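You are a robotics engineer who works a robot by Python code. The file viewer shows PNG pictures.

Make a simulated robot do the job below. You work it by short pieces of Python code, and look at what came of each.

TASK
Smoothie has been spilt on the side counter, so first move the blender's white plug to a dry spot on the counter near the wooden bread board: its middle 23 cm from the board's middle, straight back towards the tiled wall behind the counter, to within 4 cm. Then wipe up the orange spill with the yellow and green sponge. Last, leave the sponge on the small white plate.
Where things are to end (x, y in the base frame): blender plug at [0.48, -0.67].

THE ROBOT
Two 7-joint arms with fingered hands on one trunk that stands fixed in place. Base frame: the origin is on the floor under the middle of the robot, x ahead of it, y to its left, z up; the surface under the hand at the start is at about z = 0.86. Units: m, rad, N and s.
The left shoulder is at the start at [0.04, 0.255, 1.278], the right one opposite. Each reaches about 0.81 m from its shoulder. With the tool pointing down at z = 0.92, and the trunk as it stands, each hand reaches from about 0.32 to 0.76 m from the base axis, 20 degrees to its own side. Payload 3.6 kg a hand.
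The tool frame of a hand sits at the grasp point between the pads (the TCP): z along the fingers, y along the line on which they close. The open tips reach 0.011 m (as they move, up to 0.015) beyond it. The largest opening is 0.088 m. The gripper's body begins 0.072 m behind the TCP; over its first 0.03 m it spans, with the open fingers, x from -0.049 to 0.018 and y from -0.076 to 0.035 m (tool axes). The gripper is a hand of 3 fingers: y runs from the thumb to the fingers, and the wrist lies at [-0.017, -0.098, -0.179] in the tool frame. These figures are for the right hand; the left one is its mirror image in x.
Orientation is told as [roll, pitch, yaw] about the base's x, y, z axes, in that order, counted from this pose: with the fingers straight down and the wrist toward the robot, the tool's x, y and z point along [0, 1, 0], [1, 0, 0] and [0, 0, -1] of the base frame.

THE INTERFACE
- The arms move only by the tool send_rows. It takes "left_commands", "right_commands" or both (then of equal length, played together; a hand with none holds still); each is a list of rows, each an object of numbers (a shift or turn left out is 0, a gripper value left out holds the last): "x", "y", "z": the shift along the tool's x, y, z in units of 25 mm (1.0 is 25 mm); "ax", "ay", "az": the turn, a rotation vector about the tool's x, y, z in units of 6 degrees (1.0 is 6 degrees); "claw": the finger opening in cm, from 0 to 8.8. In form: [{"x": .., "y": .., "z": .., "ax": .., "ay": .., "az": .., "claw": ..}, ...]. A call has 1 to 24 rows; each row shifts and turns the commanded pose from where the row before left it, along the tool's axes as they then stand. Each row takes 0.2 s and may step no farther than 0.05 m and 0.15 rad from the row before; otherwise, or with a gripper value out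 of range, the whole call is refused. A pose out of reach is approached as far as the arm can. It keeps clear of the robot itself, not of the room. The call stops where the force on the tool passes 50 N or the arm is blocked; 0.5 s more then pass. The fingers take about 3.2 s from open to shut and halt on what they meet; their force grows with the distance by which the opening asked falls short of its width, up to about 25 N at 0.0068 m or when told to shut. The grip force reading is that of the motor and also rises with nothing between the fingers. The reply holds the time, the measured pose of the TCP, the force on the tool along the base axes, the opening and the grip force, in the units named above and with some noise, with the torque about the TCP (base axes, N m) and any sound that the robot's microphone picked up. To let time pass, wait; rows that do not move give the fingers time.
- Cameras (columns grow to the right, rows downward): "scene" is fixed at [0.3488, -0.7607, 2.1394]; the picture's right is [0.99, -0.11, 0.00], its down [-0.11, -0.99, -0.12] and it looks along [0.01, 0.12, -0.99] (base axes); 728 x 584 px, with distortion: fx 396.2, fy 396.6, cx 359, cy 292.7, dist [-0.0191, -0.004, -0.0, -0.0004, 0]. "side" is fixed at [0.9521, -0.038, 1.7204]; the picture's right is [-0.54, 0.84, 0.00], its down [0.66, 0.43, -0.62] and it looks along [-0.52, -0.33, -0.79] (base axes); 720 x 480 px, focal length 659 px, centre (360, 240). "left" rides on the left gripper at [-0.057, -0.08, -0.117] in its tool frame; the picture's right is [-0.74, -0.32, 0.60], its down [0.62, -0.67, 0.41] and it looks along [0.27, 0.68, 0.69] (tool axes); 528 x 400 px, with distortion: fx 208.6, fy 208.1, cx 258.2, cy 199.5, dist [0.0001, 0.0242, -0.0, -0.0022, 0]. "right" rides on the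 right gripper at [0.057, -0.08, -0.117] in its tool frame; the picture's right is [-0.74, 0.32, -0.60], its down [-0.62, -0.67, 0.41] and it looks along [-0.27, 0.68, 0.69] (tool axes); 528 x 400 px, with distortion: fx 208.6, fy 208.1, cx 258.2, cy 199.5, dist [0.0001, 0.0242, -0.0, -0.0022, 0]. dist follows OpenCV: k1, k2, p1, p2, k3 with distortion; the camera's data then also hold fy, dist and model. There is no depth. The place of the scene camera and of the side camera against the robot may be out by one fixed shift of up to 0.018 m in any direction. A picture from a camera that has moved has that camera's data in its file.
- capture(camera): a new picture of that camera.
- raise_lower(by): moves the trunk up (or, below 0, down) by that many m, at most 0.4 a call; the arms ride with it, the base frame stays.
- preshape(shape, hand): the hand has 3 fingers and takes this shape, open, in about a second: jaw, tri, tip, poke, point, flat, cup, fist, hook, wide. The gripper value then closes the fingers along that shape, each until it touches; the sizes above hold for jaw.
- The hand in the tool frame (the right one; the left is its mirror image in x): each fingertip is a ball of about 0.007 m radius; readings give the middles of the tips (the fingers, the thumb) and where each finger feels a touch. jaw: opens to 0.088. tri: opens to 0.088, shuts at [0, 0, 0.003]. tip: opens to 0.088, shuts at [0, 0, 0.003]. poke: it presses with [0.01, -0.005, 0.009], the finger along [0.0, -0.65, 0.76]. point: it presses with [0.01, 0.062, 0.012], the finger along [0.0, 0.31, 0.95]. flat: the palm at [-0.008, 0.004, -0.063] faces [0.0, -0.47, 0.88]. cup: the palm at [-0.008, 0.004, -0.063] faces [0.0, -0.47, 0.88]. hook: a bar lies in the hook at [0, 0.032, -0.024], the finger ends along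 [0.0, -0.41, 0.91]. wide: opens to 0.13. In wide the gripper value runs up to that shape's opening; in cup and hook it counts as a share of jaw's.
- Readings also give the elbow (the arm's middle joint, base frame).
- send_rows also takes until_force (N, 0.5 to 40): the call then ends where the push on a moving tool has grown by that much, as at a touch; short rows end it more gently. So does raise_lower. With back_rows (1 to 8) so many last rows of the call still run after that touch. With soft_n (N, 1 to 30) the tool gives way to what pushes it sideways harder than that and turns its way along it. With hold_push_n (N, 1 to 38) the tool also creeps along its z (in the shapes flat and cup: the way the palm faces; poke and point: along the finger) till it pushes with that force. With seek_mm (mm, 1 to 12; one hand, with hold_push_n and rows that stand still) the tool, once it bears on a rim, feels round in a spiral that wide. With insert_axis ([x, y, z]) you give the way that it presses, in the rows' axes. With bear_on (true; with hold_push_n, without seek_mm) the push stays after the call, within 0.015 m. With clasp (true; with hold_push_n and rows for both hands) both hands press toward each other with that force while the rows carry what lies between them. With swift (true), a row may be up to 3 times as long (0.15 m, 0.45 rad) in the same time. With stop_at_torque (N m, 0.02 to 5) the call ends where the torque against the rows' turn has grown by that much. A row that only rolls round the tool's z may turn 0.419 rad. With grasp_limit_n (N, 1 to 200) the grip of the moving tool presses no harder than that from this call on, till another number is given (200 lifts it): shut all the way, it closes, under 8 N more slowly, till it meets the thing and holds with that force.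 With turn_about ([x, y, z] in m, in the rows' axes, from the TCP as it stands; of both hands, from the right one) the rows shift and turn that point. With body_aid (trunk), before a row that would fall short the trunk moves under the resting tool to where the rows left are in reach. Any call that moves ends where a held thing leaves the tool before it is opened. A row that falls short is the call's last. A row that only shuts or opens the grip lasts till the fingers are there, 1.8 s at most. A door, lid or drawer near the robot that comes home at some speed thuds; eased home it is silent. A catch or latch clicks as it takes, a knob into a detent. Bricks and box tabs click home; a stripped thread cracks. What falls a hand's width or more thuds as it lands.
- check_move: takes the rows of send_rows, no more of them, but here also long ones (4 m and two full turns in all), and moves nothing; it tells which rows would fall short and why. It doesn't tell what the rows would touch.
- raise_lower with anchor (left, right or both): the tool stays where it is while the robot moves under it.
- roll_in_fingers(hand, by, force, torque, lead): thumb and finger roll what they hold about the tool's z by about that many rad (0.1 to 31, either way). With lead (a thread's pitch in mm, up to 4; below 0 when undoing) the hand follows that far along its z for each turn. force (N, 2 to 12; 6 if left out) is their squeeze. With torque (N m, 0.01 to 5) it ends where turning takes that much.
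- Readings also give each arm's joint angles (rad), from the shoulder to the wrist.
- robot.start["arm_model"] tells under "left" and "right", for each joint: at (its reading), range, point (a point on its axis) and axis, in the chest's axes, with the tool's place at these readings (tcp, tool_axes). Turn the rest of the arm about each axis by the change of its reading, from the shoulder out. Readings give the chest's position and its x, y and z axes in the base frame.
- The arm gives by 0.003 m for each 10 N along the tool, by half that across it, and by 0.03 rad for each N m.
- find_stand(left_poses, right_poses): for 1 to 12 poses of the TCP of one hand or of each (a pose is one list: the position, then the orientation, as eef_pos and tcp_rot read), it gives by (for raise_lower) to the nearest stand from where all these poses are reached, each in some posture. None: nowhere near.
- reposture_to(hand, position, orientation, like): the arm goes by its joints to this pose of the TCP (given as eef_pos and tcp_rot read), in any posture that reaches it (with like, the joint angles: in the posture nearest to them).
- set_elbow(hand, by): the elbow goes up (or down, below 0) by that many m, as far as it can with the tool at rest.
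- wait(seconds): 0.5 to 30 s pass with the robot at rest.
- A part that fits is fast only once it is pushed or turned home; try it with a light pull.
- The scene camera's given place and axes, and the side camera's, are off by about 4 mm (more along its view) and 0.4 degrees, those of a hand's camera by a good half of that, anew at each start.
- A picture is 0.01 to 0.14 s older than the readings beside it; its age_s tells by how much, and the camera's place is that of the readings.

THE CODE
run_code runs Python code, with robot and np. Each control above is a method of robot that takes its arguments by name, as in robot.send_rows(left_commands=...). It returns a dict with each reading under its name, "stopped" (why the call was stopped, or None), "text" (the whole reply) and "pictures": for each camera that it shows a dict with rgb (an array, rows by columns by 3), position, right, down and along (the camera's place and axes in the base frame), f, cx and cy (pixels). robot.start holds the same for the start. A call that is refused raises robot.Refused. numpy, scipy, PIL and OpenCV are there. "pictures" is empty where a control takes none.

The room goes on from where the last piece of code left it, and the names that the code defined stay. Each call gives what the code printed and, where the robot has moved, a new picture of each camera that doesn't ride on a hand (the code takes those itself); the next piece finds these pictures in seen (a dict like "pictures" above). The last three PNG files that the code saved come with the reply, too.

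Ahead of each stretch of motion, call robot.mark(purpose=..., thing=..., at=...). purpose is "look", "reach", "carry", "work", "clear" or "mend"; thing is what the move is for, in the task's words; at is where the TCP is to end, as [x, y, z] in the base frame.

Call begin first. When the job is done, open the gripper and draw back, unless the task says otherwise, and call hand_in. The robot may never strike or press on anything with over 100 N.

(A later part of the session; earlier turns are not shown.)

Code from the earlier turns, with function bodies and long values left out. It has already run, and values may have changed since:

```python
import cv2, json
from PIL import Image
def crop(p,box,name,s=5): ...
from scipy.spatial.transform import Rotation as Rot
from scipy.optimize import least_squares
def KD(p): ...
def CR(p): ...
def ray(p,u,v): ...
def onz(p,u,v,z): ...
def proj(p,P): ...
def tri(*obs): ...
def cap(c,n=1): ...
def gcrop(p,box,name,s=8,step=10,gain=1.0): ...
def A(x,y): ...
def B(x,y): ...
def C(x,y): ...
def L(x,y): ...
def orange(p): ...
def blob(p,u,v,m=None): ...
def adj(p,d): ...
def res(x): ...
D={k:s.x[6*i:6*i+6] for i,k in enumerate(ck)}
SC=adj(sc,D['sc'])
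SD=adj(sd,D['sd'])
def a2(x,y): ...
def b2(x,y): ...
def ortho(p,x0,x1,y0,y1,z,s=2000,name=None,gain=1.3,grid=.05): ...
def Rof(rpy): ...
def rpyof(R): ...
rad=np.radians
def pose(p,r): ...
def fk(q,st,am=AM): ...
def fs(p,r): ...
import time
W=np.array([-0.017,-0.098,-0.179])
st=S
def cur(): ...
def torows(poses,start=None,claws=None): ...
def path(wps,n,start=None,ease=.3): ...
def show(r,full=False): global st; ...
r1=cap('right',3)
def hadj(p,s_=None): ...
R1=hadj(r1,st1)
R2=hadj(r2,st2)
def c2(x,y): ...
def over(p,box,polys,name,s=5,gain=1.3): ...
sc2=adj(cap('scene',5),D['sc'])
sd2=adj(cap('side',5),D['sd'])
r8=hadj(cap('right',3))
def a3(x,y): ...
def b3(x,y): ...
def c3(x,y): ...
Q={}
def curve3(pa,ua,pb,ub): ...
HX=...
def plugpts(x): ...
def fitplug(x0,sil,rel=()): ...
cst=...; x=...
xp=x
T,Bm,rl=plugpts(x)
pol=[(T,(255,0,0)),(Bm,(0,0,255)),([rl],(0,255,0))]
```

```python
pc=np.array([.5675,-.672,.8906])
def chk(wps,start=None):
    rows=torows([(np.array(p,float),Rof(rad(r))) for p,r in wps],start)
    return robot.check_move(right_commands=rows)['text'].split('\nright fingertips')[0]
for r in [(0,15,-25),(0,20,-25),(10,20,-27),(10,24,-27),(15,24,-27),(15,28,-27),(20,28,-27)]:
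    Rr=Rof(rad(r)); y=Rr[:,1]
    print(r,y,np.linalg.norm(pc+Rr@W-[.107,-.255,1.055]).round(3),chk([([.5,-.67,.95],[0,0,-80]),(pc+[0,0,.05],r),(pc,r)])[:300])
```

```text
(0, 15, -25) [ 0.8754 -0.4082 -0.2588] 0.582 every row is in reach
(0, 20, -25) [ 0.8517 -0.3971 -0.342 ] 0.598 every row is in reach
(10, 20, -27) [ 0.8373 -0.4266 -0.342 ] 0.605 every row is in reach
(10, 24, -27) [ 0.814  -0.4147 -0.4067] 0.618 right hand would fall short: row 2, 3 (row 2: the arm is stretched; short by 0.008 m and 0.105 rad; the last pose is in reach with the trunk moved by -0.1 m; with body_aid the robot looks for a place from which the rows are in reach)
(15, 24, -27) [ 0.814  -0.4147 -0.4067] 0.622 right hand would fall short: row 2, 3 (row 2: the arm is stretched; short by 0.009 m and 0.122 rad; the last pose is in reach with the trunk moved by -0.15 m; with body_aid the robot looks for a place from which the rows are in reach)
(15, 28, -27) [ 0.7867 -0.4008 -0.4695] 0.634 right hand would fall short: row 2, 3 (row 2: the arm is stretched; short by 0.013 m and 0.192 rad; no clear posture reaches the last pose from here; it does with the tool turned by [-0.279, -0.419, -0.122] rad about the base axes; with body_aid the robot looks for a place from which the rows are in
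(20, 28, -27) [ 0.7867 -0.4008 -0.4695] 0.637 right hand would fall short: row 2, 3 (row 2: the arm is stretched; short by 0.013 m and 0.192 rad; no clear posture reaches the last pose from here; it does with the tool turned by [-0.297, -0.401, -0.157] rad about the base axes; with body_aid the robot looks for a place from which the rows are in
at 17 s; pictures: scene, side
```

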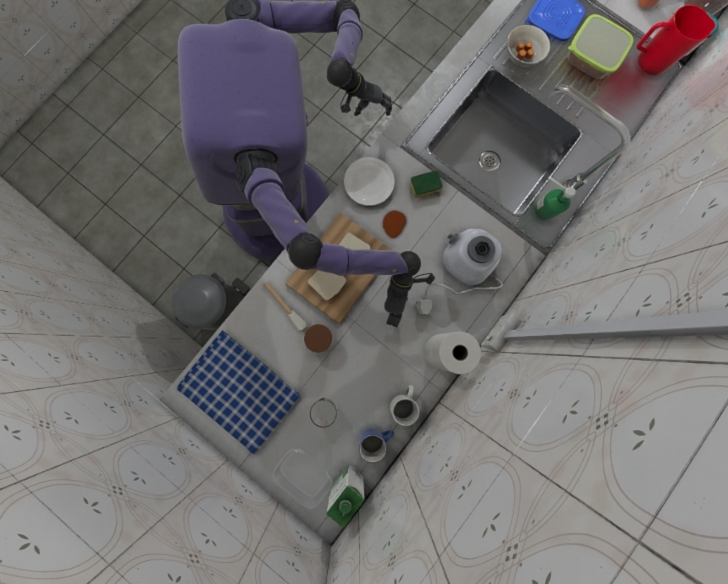

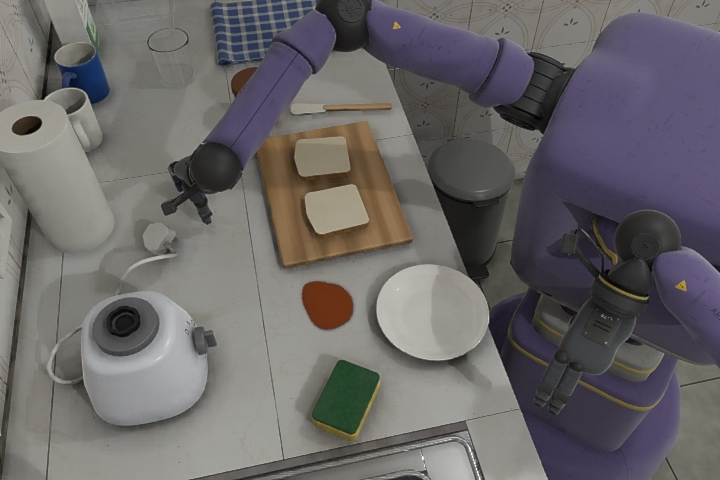

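```python
G=np.array([.5694,-.6687,.8945]);gr=(-9,24,-19)
ps=path([([.482,-.668,.925],[0,0,-97]),([.53,-.664,.95],[-6,14,-45]),([.570,-.664,.935],[-9,23,-21]),(G,gr)],24,ease=.2)
rows=torows(ps,claws=[6.5]*24)
c=robot.check_move(right_commands=rows);print(c['text'])
if 'every row is in reach' in c['text']:
    robot.mark(purpose='mend',thing="blender's white plug",at=[float(v) for v in G])
    show(robot.send_rows(right_commands=rows))
    show(robot.wait(seconds=1.0))
    F0=np.array(st['right_ft_force']);print(st['right_wrist_torque'])
    r9=hadj(cap('right',3)); over(r9,(150,140,350,340),pol,'b.png',5)
    p,R=cur();print([p+R@np.array(t) for t in st['right_fingertips']])
    gcrop(cap('side',3),(70,130,250,300),'a.png',5,20,1.4)
```

```text
every row is in reach
right fingertips at the last pose, as now bent (base frame): [[0.607, -0.671, 0.873], [0.602, -0.69, 0.876], [0.534, -0.656, 0.909]]
stopped None t 23.2 pos [0.5704, -0.6698, 0.8943] rot [ -8.9  23.9 -19. ] F [0.5, -0.7, -0.7] w 0.0628 g 0.1 elbow [0.3266, -0.4771, 1.0934] q [-1.066, 2.292, 0.738, 0.372, 2.145, -1.274, -0.305]
stopped None t 24.2 pos [0.5703, -0.67, 0.8941] rot [ -8.9  23.9 -19. ] F [0.6, 0.4, 0.0] w 0.0628 g 0.1 elbow [0.3266, -0.4771, 1.0934] q [-1.068, 2.292, 0.738, 0.37, 2.145, -1.274, -0.305]
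[0.03, 0.01, 0.0]
[array([ 0.6067, -0.6722,  0.8741]), array([ 0.6011, -0.6917,  0.8771]), array([ 0.5341, -0.6578,  0.9086])]
at 24 s; pictures: scene, side, b.png, a.png
```

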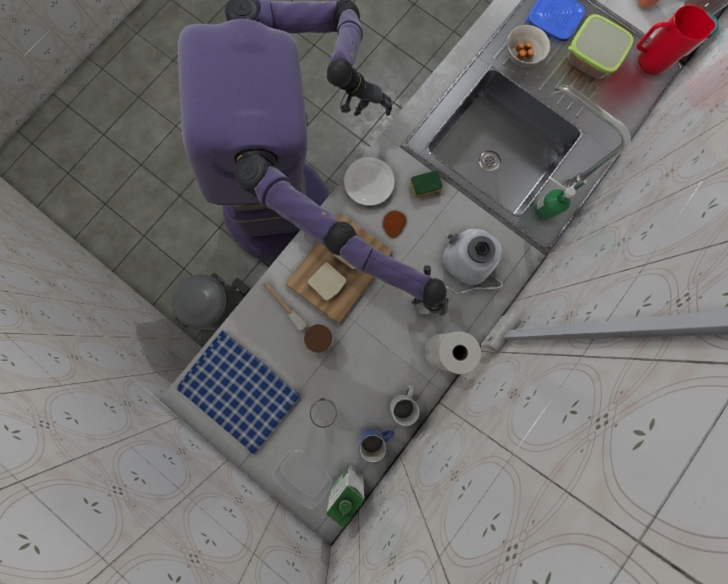

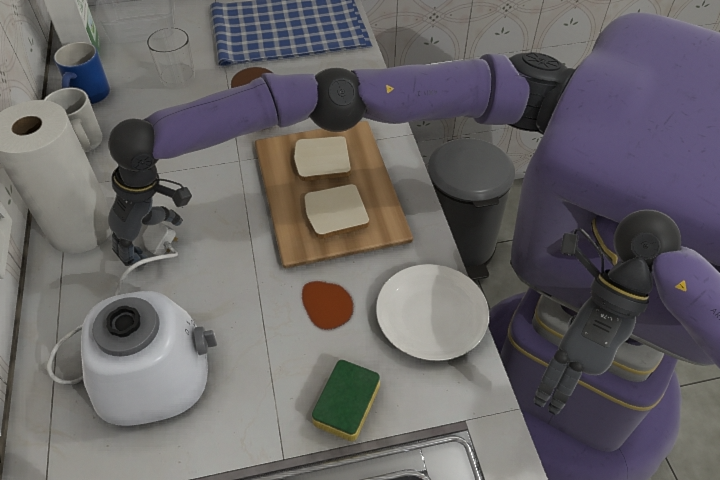

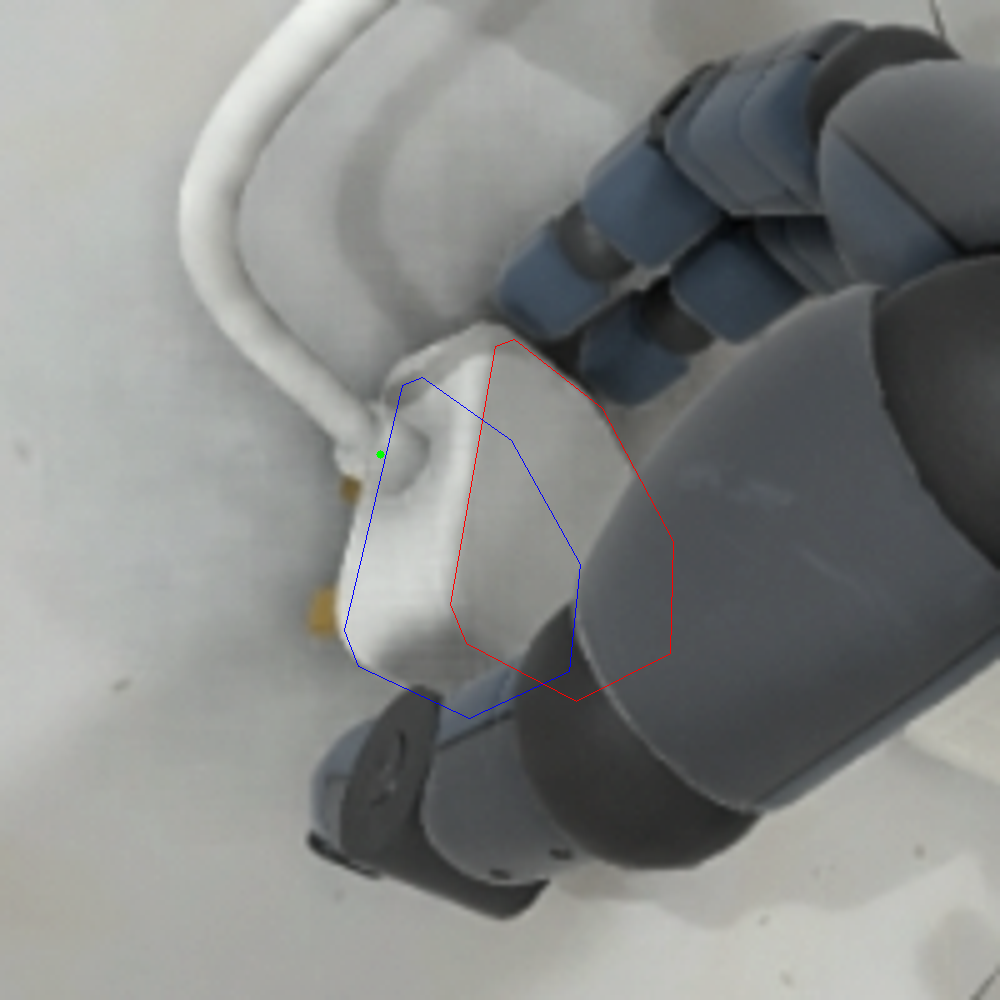

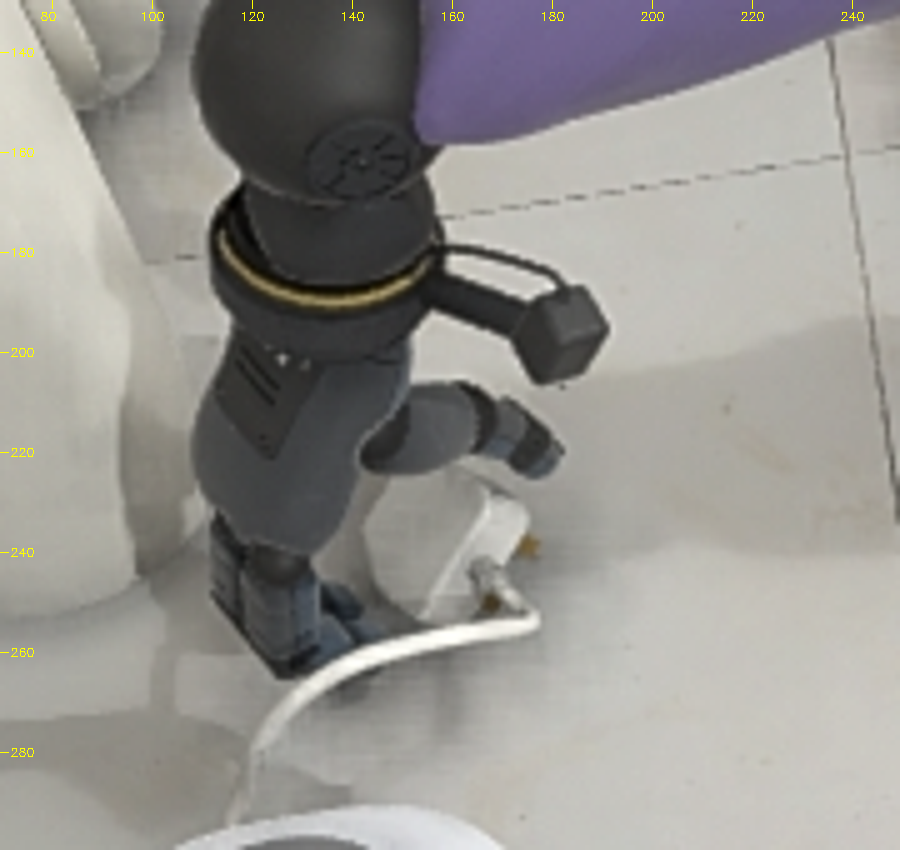

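```python
show(robot.send_rows(right_commands=[dict(claw=3.0)],grasp_limit_n=18),True)
r10=hadj(cap('right',3)); over(r10,(150,140,350,340),pol,'b.png',5)
```

```text
time_s: 25.3
left_eef_pos: [0.4748, -0.029, 0.9492]
left_tcp_rot: [0.004, 0.002, 0.001]
left_ft_force: [0.0, -0.7, -0.4]
left_mean force: [-0.12, -0.08, -0.12]
left_wrist_torque: [-0.03, 0.01, 0.01]
left_width: 0.0877
left_gripper_force: 0.1
left_shape: jaw
left_fingertips: [[-0.0099, 0.0505, 0.0024], [0.0103, 0.0514, 0.002], [0.0001, -0.0511, 0.0012]]
left_joint angles: [1.684, 0.089, -1.216, 1.95, 0.892, -2.021, 1.559]
left_elbow: [0.4186, 0.2535, 1.0294]
right_eef_pos: [0.57, -0.6698, 0.8945]
right_tcp_rot: [-0.155, 0.42, -0.331]
right_ft_force: [-0.8, -0.6, 1.6]
right_mean force: [-0.34, 0.01, 0.57]
right_wrist_torque: [0.01, 0.04, 0.01]
right_width: 0.0419
right_gripper_force: 18.7
right_shape: jaw
right_fingertips: [[0.0098, 0.0285, 0.002], [-0.0104, 0.0288, 0.0029], [0.0, -0.028, 0.0024]]
right_touch: [[0.0091, 0.0236, 0.0032], [-0.0086, 0.0251, 0.0033], [0.0023, -0.0234, 0.0026]]
right_joint angles: [-1.068, 2.292, 0.738, 0.37, 2.145, -1.276, -0.307]
right_elbow: [0.3266, -0.4771, 1.0934]
right joints allow a turn about the tool's z of: [1.047, 0.0]
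trunk travel left (down, up): [-0.201, 0.556]
chest position: [0.0906, -0.0016, 1.0592]
chest axes: [[0.9738, 0.0003, -0.2273], [0.0, 1.0, 0.0014], [0.2273, -0.0014, 0.9738]]
at 25 s; pictures: scene, side, b.png
```

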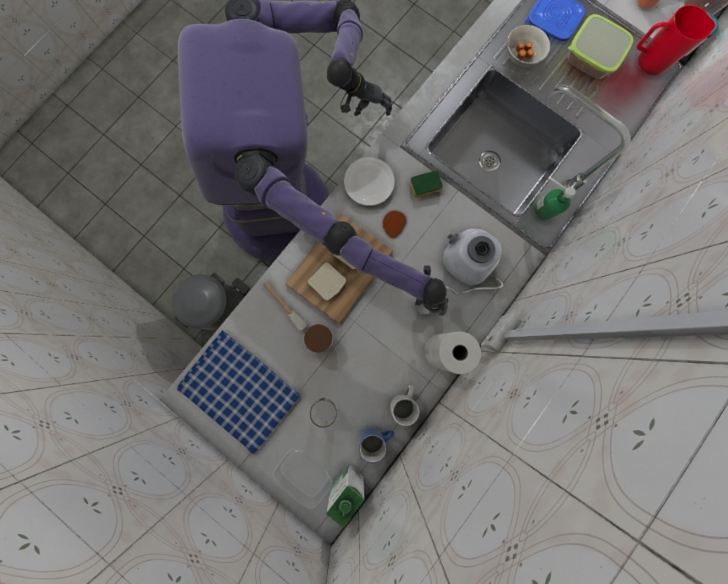

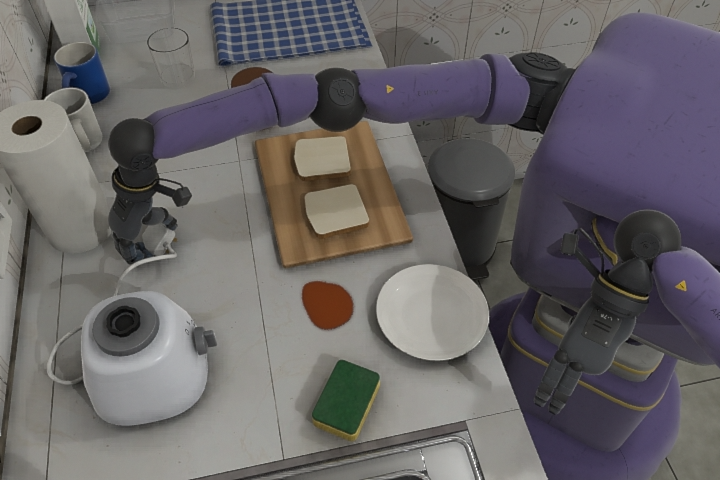

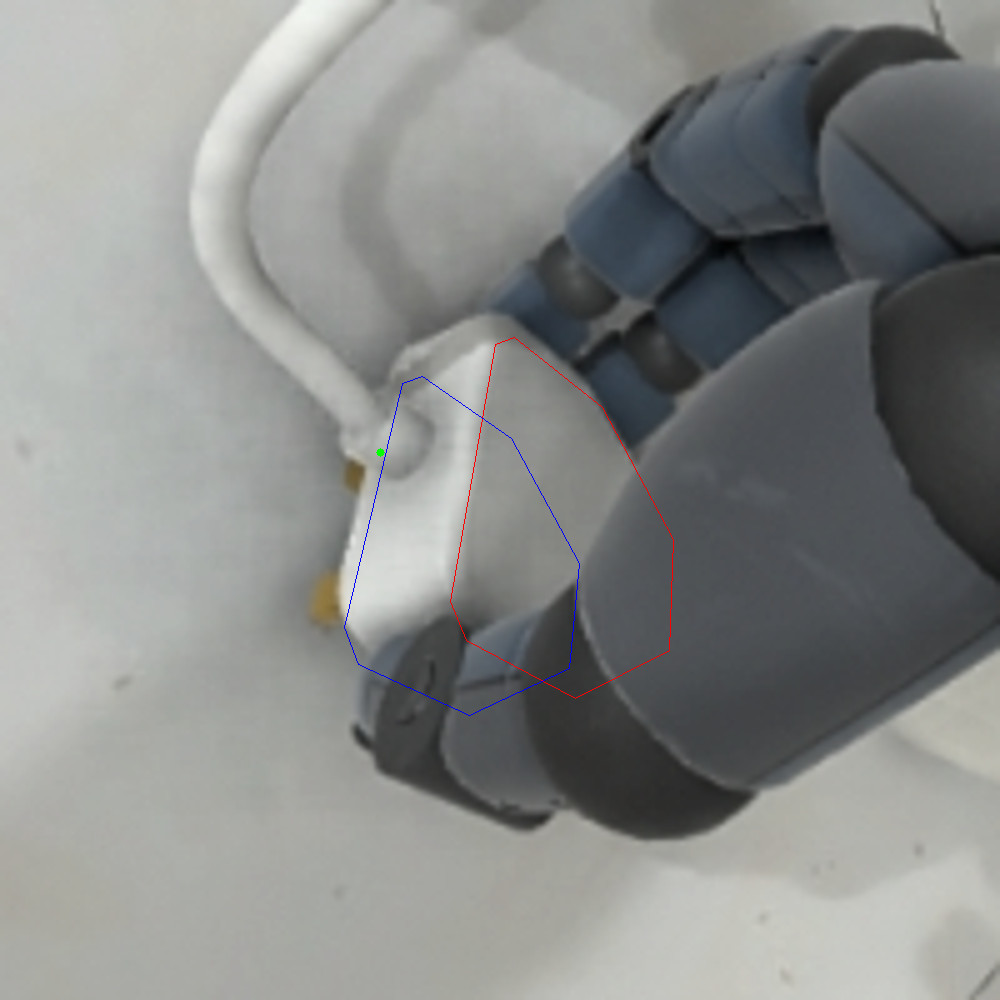

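```python
p,R=cur()
Rp0=Rot.from_euler('xyz',rad([-28.4,8.9,-97])).as_matrix();pc0=np.array([.5695,-.6705,.8905])
Rrel=Rp0.T@R; prel=Rp0.T@(p-pc0)
def toolfor(c,h,roll=0,pitch=0):
    Rp=Rot.from_euler('xyz',rad([roll,pitch,h-180])).as_matrix()
    return np.array(c)+Rp@prel,np.degrees(rpyof(Rp@Rrel))
def plugnow():
    p,R=cur();Rp=R@Rrel.T;return np.r_[p-Rp@prel,Rot.from_matrix(Rp).as_euler('xyz')]
def mf(t):
    global st
    st=robot.wait(seconds=t);print(st['time_s'],st['right_eef_pos'],'mean',st['right_mean force'],'T',st['right_wrist_torque'],'left',st['left_mean force'])
w=[toolfor([.555,-.668,.908],72,-16,5),toolfor([.515,-.668,.912],38,-3,0),toolfor([.48,-.67,.904],10,0,-3)]
print(w)
rows=torows(path(w,16))
c=robot.check_move(right_commands=rows);print(c['text'])
if 'every row is in reach' in c['text']:
    robot.mark(purpose='mend',thing="blender's white plug",at=[.48,-.67,.894])
    show(robot.send_rows(right_commands=rows))
    for t in (1,2,2): mf(t)
    sc3=adj(cap('scene',5),D['sc']);sd3=adj(cap('side',5),D['sd']);r11=hadj(cap('right',3))
    gcrop(sc3,(385,260,515,330),'a.png',8,10,1.5);gcrop(sd3,(30,130,250,400),'b.png',4,20,1.4);gcrop(r11,(0,0,528,400),'c.png',2,50,1.2)
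```

```text
[(array([ 0.5549, -0.6669,  0.9119]), array([ -9.9715,  11.1967, -31.8045])), (array([ 0.5153, -0.6662,  0.9156]), array([-11.6232,  -2.6189, -66.4989])), (array([ 0.4813, -0.6683,  0.9075]), array([-13.7901,  -6.2694, -94.2523]))]
every row is in reach
right fingertips at the last pose, as now bent (base frame): [[0.489, -0.696, 0.905], [0.469, -0.694, 0.909], [0.483, -0.639, 0.901]]
stopped None t 28.9 pos [0.4816, -0.6646, 0.9082] rot [-13.9  -6.3 -94.3] F [1.6, -0.1, -1.3] w 0.0406 g 18.4 elbow [0.2448, -0.5069, 1.1786] q [-0.461, 2.169, 0.201, 1.372, 1.426, -1.475, 1.719]
29.9 [0.4815, -0.6648, 0.9081] mean [1.38, 0.23, -0.57] T [0.03, 0.04, 0.05] left [-0.26, 0.21, 0.01]
31.9 [0.4815, -0.6648, 0.9082] mean [1.53, 0.43, -0.79] T [-0.02, 0.05, 0.04] left [0.27, 0.16, -0.2]
33.9 [0.4815, -0.6648, 0.9081] mean [1.61, 0.53, -0.49] T [0.02, 0.03, 0.04] left [-0.17, -0.04, 0.07]
at 34 s; pictures: scene, side, a.png, b.png, c.png
```

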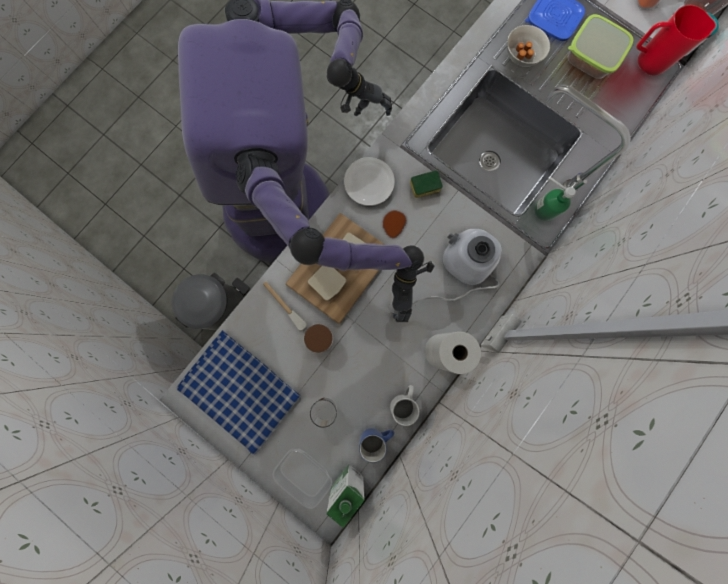

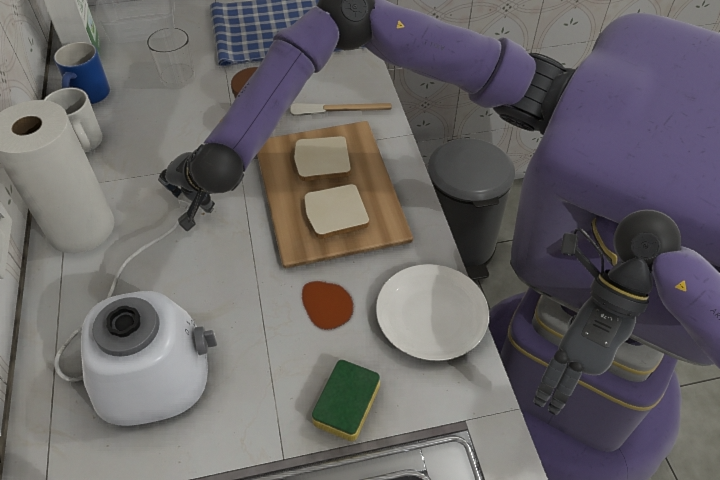

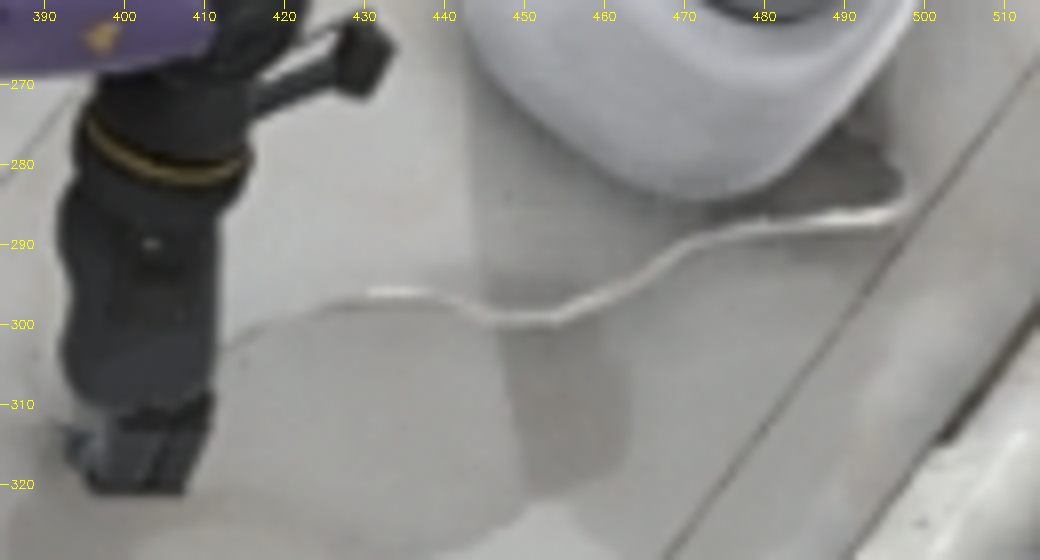

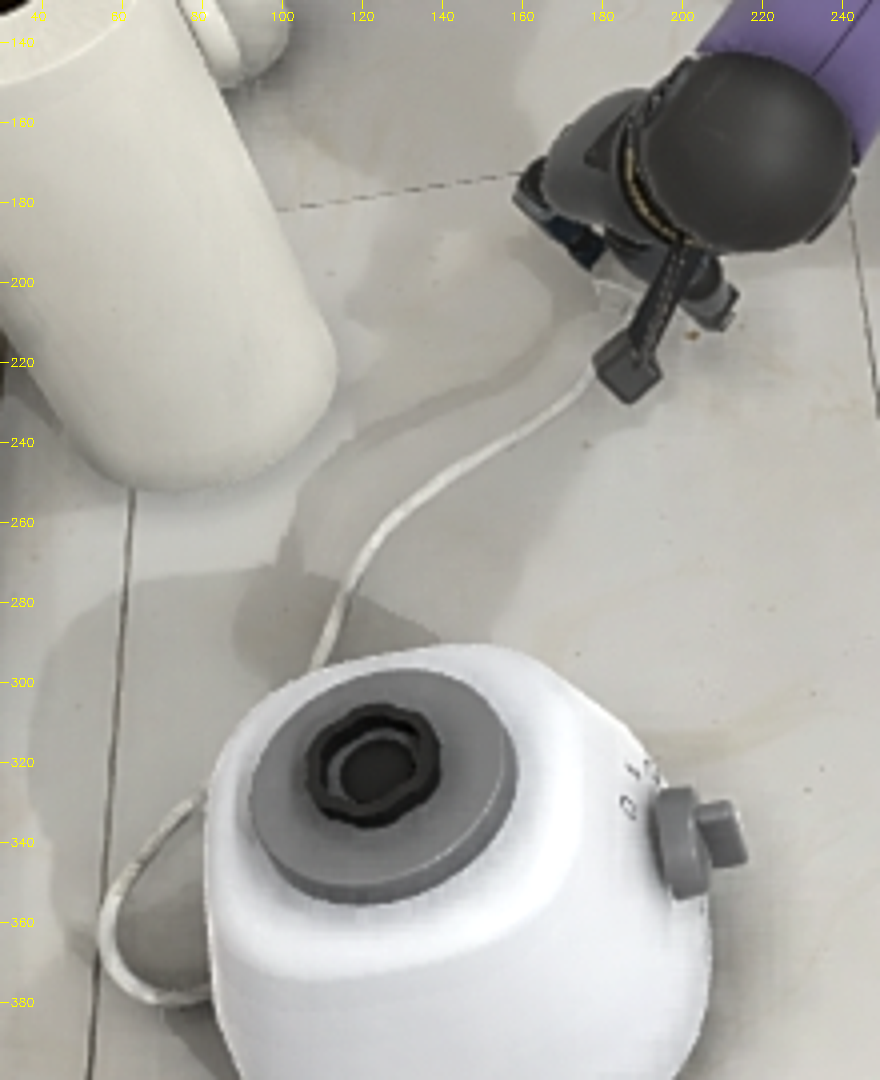

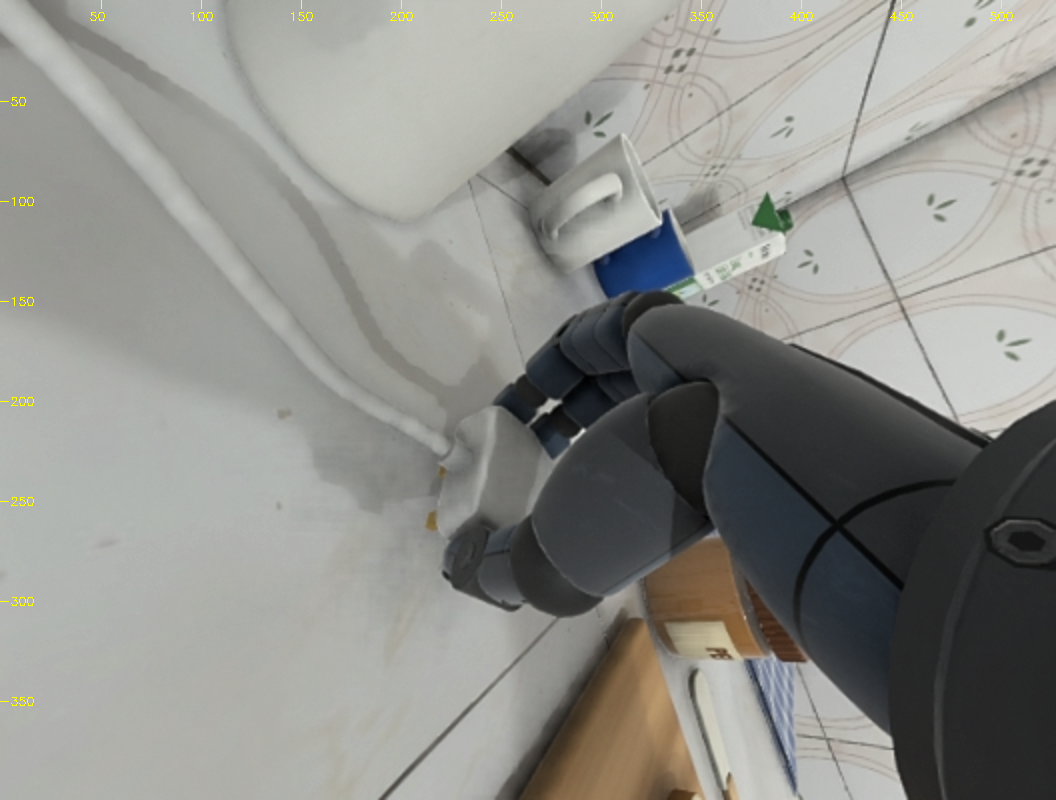

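```python
xC=plugnow();stC=st
gcrop(r1,(80,175,180,325),'a.png',7,10,1.4)
gcrop(sd2,(30,210,200,400),'b.png',5,10,1.4)
try:
    import mujoco; print('mujoco')
except Exception as e: print(e)
import os; print(os.cpu_count())
```

```text
mujoco
2
at 34 s; pictures: a.png, b.png
```

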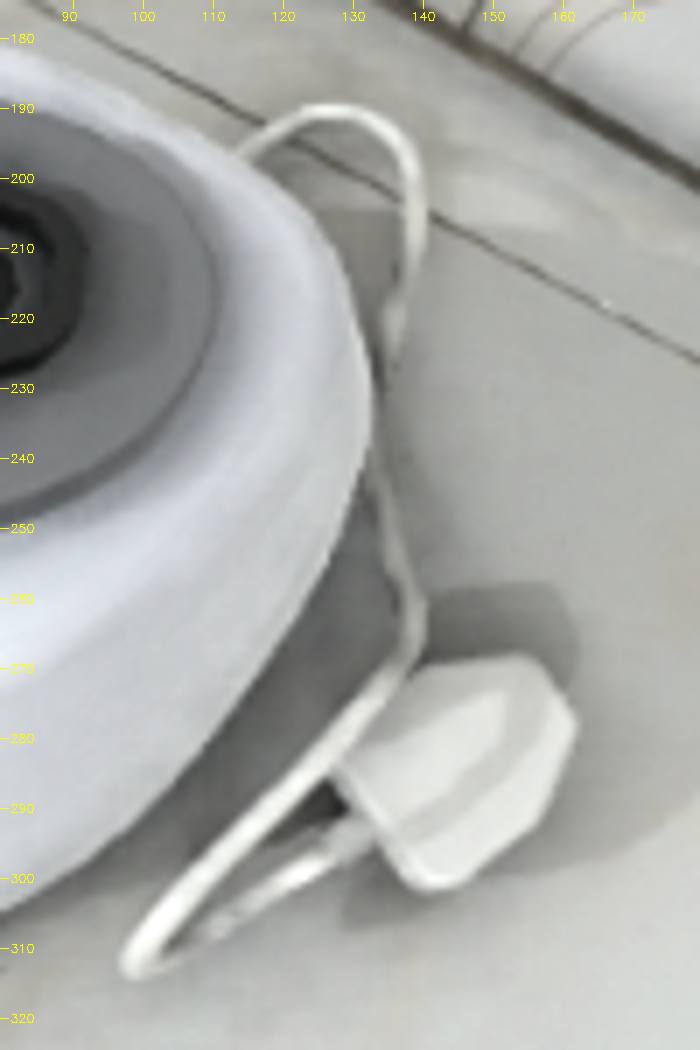

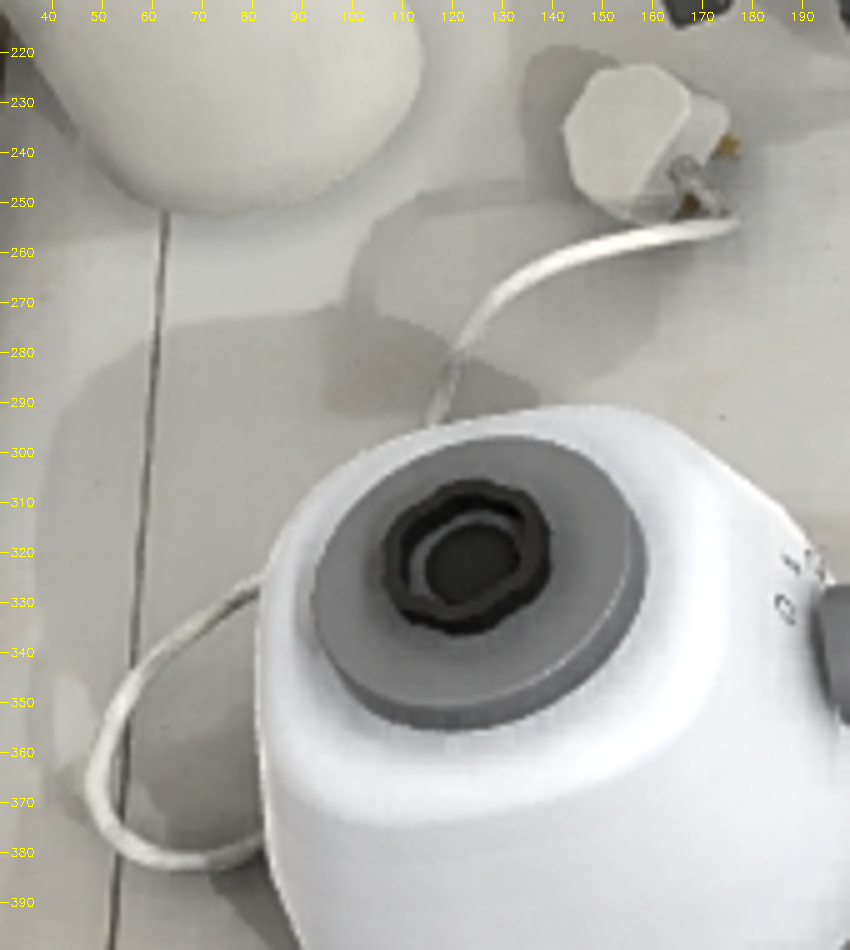

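```python
from scipy.interpolate import CubicSpline
def cv(box,s,pts): return np.array(pts,float)/s-.5+box
tr0=[(SC,cv((425,220),10,[(172,585),(155,540),(135,490),(150,458),(190,472),(240,522),(285,580),(310,612),(350,635),(400,635),(470,641),(560,654),(650,666),(720,685),(765,675),(782,652),(755,610),(710,582),(665,558)])),
(SD,cv((30,255),5,[(680,180),(720,200),(760,212),(782,208),(765,180),(715,157),(660,146),(600,150),(545,175),(250,390),(190,415),(135,458),(95,510),(83,570),(100,620),(160,645),(220,637),(262,620)])),
(R1,cv((80,175),7,[(345,838),(280,882),(200,935),(140,968),(160,915),(240,835),(330,745),(405,665),(418,610),(395,560),(378,480),(380,400),(395,320),(417,230),(405,160),(370,120),(330,108),(280,127),(240,157)])),
(R2,cv((110,170),6,[(435,497),(340,555),(260,610),(212,622),(250,545),(330,455),(420,365),(500,280),(535,228),(480,160),(425,75)]))]
init=np.array([[.636,-.585,.89],[.632,-.56,.888],[.631,-.547,.902],[.638,-.555,.922],[.655,-.58,.928],[.675,-.607,.91],[.70,-.611,.885],[.74,-.615,.868],[.775,-.62,.885],[.805,-.63,.905],[.825,-.63,.905],[.822,-.61,.888],[.80,-.585,.88]])
def resamp(P,n):
    s=np.r_[0,np.cumsum(np.linalg.norm(np.diff(P,axis=0),axis=1))];f=CubicSpline(s,P);Q=f(np.linspace(0,s[-1],600))
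    s=np.r_[0,np.cumsum(np.linalg.norm(np.diff(Q,axis=0),axis=1))];t=np.linspace(0,s[-1],n)
    return np.c_[[np.interp(t,s,Q[:,k]) for k in range(3)]].T,s[-1]
def pdist(U,pts):
    a=U[:-1];d=U[1:]-a;t=np.clip(((pts[:,None]-a)*d).sum(-1)/((d*d).sum(-1)+1e-12),0,1)
    return np.linalg.norm(pts[:,None]-a-t[...,None]*d,axis=-1).min(1)
def fitcurve(init,tr,n=26,ends=None):
    P0,L=resamp(init,n)
    def f(x):
        P=x.reshape(-1,3);Q=CubicSpline(np.arange(n),P)(np.linspace(0,n-1,100))
        sl=np.linalg.norm(np.diff(P,axis=0),axis=1)
        return np.r_[np.concatenate([pdist(proj(p,Q),t) for p,t in tr]),np.diff(P,3,axis=0).ravel()*120,(sl-sl.mean())*400,(P[0]-P0[0])*600,(P[-1]-P0[-1])*300]
    s=least_squares(f,P0.ravel(),x_scale=.01,max_nfev=60);return s.x.reshape(-1,3),s.cost
C0,cs=fitcurve(init,tr0);print(cs,resamp(C0,5)[1]);print(C0)
```

```text
13.070229284828505 0.39572819005421994
[[ 0.6385 -0.5876  0.8913]
 [ 0.6353 -0.5719  0.8874]
 [ 0.6318 -0.5574  0.8901]
 [ 0.6314 -0.5475  0.9013]
 [ 0.6335 -0.5464  0.9162]
 [ 0.639  -0.5535  0.9287]
 [ 0.6464 -0.5655  0.9355]
 [ 0.6543 -0.579   0.9352]
 [ 0.6621 -0.5914  0.9292]
 [ 0.6693 -0.6023  0.9202]
 [ 0.6791 -0.6098  0.9105]
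 [ 0.6911 -0.6126  0.9006]
 [ 0.7048 -0.6129  0.8927]
 [ 0.7198 -0.6148  0.8898]
 [ 0.7345 -0.6184  0.8937]
 [ 0.7482 -0.6226  0.9009]
 [ 0.7617 -0.6278  0.9077]
 [ 0.7759 -0.6337  0.9108]
 [ 0.791  -0.6384  0.9092]
 [ 0.8066 -0.6399  0.9055]
 [ 0.8208 -0.636   0.8997]
 [ 0.8299 -0.6276  0.8902]
 [ 0.8294 -0.6173  0.879 ]
 [ 0.8204 -0.6068  0.8718]
 [ 0.8079 -0.5972  0.8715]
 [ 0.7989 -0.5863  0.8793]]
at 34 s; pictures: none, as the robot has not moved
```

```python
import mujoco
x00=np.r_[.6435,-.611,.892,rad([3,-3,-73])]
def build(EI=1e-3,mu=.6,m=.05,damp=.05,C=None,shift=(0,0),rot=0):
    Rp=Rot.from_euler('xyz',x00[3:]).as_matrix()
    P=np.r_[C0[::-1][:-1],[x00[:3]+Rp@[-.027,0,0]]].copy();P[0,2]=.873
    P,L=resamp(P,21);l=L/20;k=EI/l
    bc=np.array([.7402,-.5274,0]);Rz=Rot.from_euler('z',rad(rot)).as_matrix();sh=np.r_[shift,0]
    P=(P-bc)@Rz.T+bc+sh;c=Rz@(x00[:3]-bc)+bc+sh;Rp=Rz@Rp
    f=lambda v:' '.join('%.6f'%a for a in v)
    q=Rot.from_matrix(Rp).as_quat()[[3,0,1,2]]
    th=np.linspace(0,2*np.pi,32,endpoint=False);se=np.c_[np.sign(np.cos(th))*abs(np.cos(th))**.6,np.sign(np.sin(th))*abs(np.sin(th))**.6]
    V=np.r_[np.c_[se*.078,[0]*32],np.c_[se*.062,[.12]*32]]
    s=''
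    for i in range(20):
        s+=f'<body name="c{i}" pos="{f(P[i]-(P[i-1] if i else 0))}"><joint type="ball" stiffness="{k}" damping="{k*damp}" armature="1e-6"/><geom type="capsule" size=".003" fromto="0 0 0 {f(P[i+1]-P[i])}" mass=".0008" contype="{0 if i<2 else 1}" conaffinity="0"/>'
    s+=f'<body name="plug" pos="{f(c-P[19])}" quat="{f(q)}"><geom type="mesh" mesh="pl" mass="{m}" conaffinity="0"/>'
    for u,v,h in[(-.011,-.011,.028),(-.011,.011,.028),(.011,0,.032)]: s+=f'<geom type="box" pos="{u} {v} {-h/2}" size=".003 .003 {h/2}" mass=".002" conaffinity="0"/>'
    s+='</body>'*21
    xml=f'''<mujoco><option timestep="0.001" integrator="implicitfast" cone="elliptic" impratio="10"/><default><geom friction="{mu}" solref=".005 1"/></default>
    <asset><mesh name="pl" vertex="{f(np.r_[np.c_[HX,[.01]*8],np.c_[HX,[-.01]*8]].ravel())}"/><mesh name="bl" vertex="{f(V.ravel())}"/></asset>
    <worldbody><geom type="plane" size="2 2 .1" pos="0 0 .86"/><geom type="mesh" mesh="bl" pos="{f(bc+sh+[0,0,.86])}" euler="0 0 {45+rot}"/>
    <body name="mc" mocap="true" pos="{f(c)}" quat="{f(q)}"/>{s}</worldbody><equality><weld body1="mc" body2="plug" solref=".003 1" solimp=".99 .999 .001"/></equality></mujoco>'''
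    M=mujoco.MjModel.from_xml_string(xml);d=mujoco.MjData(M);mujoco.mj_forward(M,d);return M,d
def goto(M,d,x,n=600,hold=400):
    b=d.body('plug');p0=b.xpos.copy();Ra=Rot.from_matrix(b.xmat.reshape(3,3).copy());v=(Rot.from_euler('xyz',x[3:])*Ra.inv()).as_rotvec();d.eq_active[0]=1
    for i in range(n+hold):
        t=min(1,i/n);d.mocap_pos[0]=p0+(x[:3]-p0)*t;d.mocap_quat[0]=(Rot.from_rotvec(v*t)*Ra).as_quat()[[3,0,1,2]];mujoco.mj_step(M,d)
def wrench(M,d):
    jp=np.zeros((3,M.nv));jr=np.zeros((3,M.nv));mujoco.mj_jacBody(M,d,jp,jr,M.body('plug').id)
    f=np.zeros(d.nefc);f[:6]=d.efc_force[:6];qf=np.zeros(M.nv);mujoco.mj_mulJacTVec(M,d,qf,f)
    return -np.linalg.lstsq(np.r_[jp,jr].T,qf,rcond=None)[0]
def free(M,d,n=2500):
    d.eq_active[0]=0;mujoco.mj_step(M,d,n);b=d.body('plug');e=Rot.from_matrix(b.xmat.reshape(3,3).copy()).as_euler('xyz',degrees=True);e[2]=(e[2]+360)%360-180;return np.r_[b.xpos,e].round(3)
def cord(d): return np.array([d.body(f'c{i}').xpos for i in range(20)])
M,d=build();print(free(M,d,1000))
goto(M,d,np.r_[pc+[0,0,.003],xp[3:]]);print('B',wrench(M,d));cB=cord(d)
goto(M,d,xC);print('C',wrench(M,d));cC=cord(d)
goto(M,d,np.r_[.476,-.672,.895,rad([0,-3,45-180])]);print('A',wrench(M,d));print(free(M,d))
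def two(a,b,c,name):
    over(a,(385,260,515,330),[([k],(255,0,0)) for k in c],'t1.png',6,1.5);over(b,(30,190,230,400),[([k],(255,0,0)) for k in c],'t2.png',3)
    i1,i2=Image.open('t1.png'),Image.open('t2.png');im=Image.new('RGB',(i1.width+i2.width,i2.height));im.paste(i1,(0,0));im.paste(i2,(i1.width,0));os.remove('t1.png');os.remove('t2.png');im.save(name)
two(sc2,sd2,cB,'a.png');two(sc3,sd3,cC,'b.png')
```

```text
[  0.641  -0.593   0.891  -0.003 -34.73   94.608]
B [ 0.1926  0.0402 -0.6326 -0.004   0.0024 -0.0011]
C [ 0.6196  0.1861 -0.7295  0.0016  0.0283  0.0296]
A [ 0.8313  0.1096 -0.7079 -0.0036  0.0232 -0.0087]
[  0.574  -0.683   0.884 -55.776  17.283  84.278]
at 34 s; pictures: a.png, b.png
```

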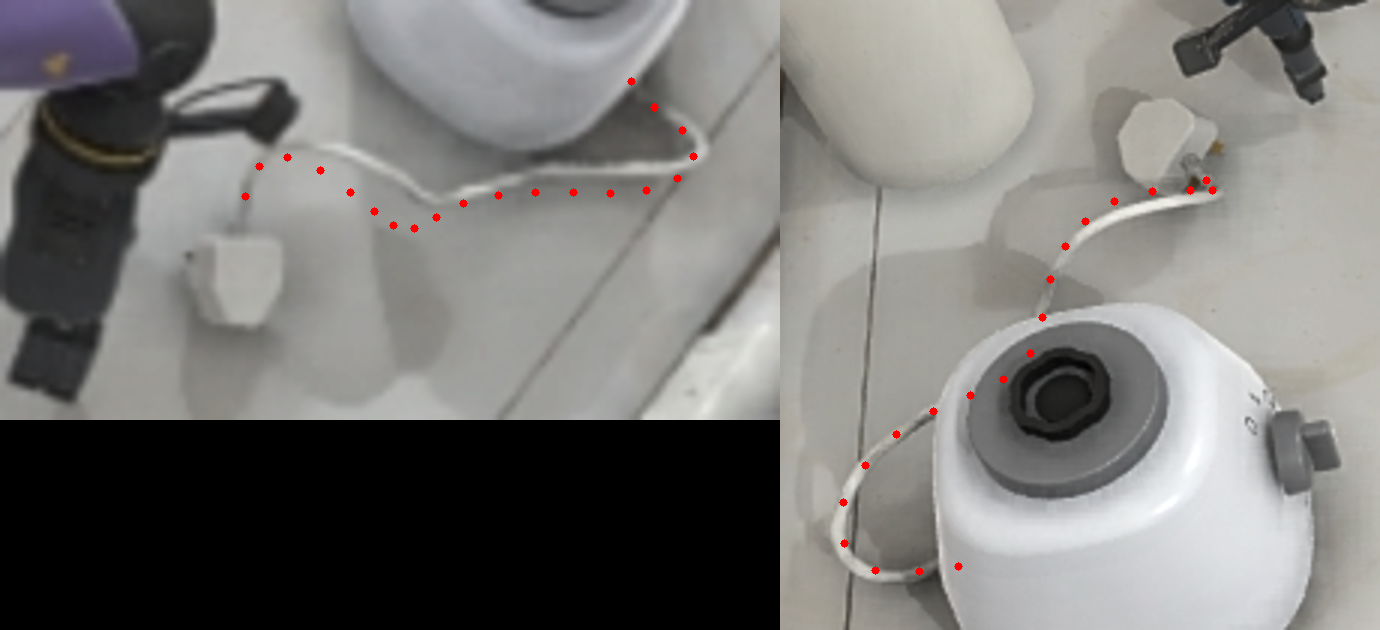

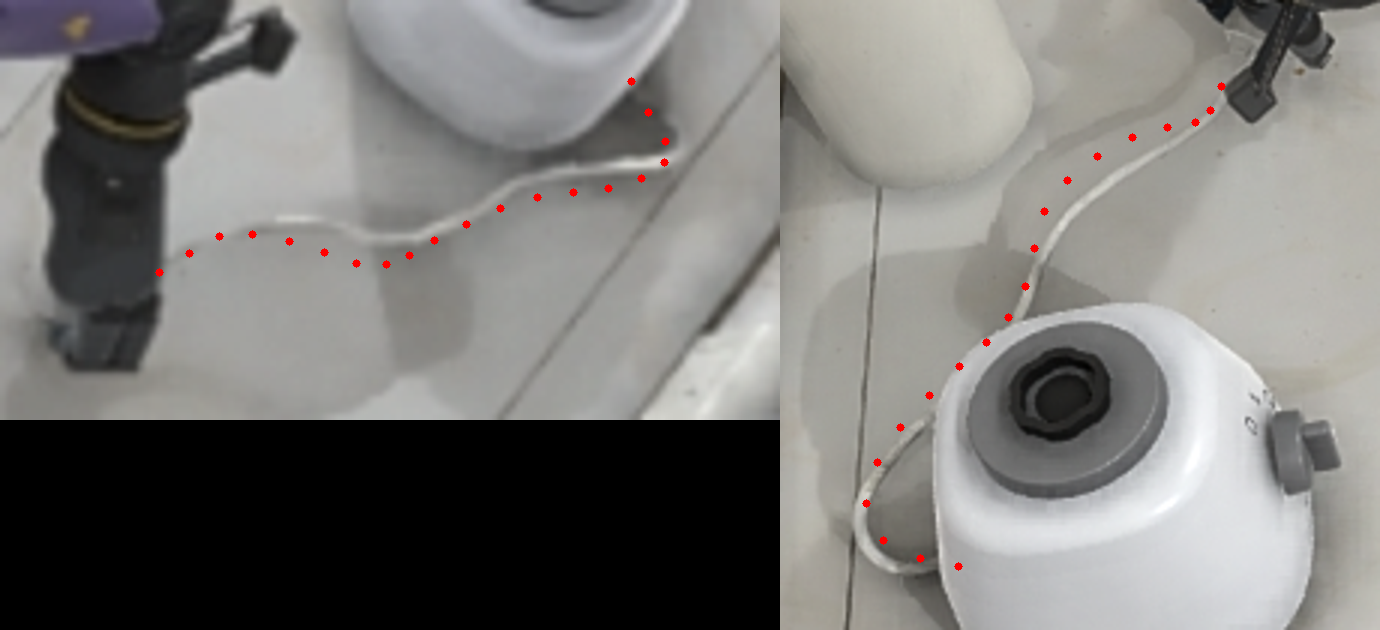

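```python
for t in (6,6,6): mf(t)
sd4=adj(cap('side',5),D['sd']);r12=hadj(cap('right',3))
def diff(a,b,box,s,name):
    d_=np.clip(128+3*(a['rgb'].astype(float)-b['rgb']),0,255).astype(np.uint8);crop(d_,box,name,s)
diff(sd4,sd3,(30,130,250,400),3,'a.png');diff(r12,r11,(0,0,528,400),1,'b.png')
```

```text
39.9 [0.4815, -0.6648, 0.9081] mean [1.43, 0.36, -0.72] T [0.05, 0.02, 0.02] left [-0.03, 0.03, 0.04]
45.9 [0.4815, -0.6648, 0.9081] mean [1.48, 0.36, -0.83] T [0.01, 0.03, 0.04] left [0.1, 0.12, 0.03]
51.9 [0.4815, -0.6648, 0.9081] mean [1.63, 0.38, -0.74] T [0.06, 0.01, 0.06] left [-0.03, 0.07, -0.05]
at 52 s; pictures: scene, side, a.png, b.png
```

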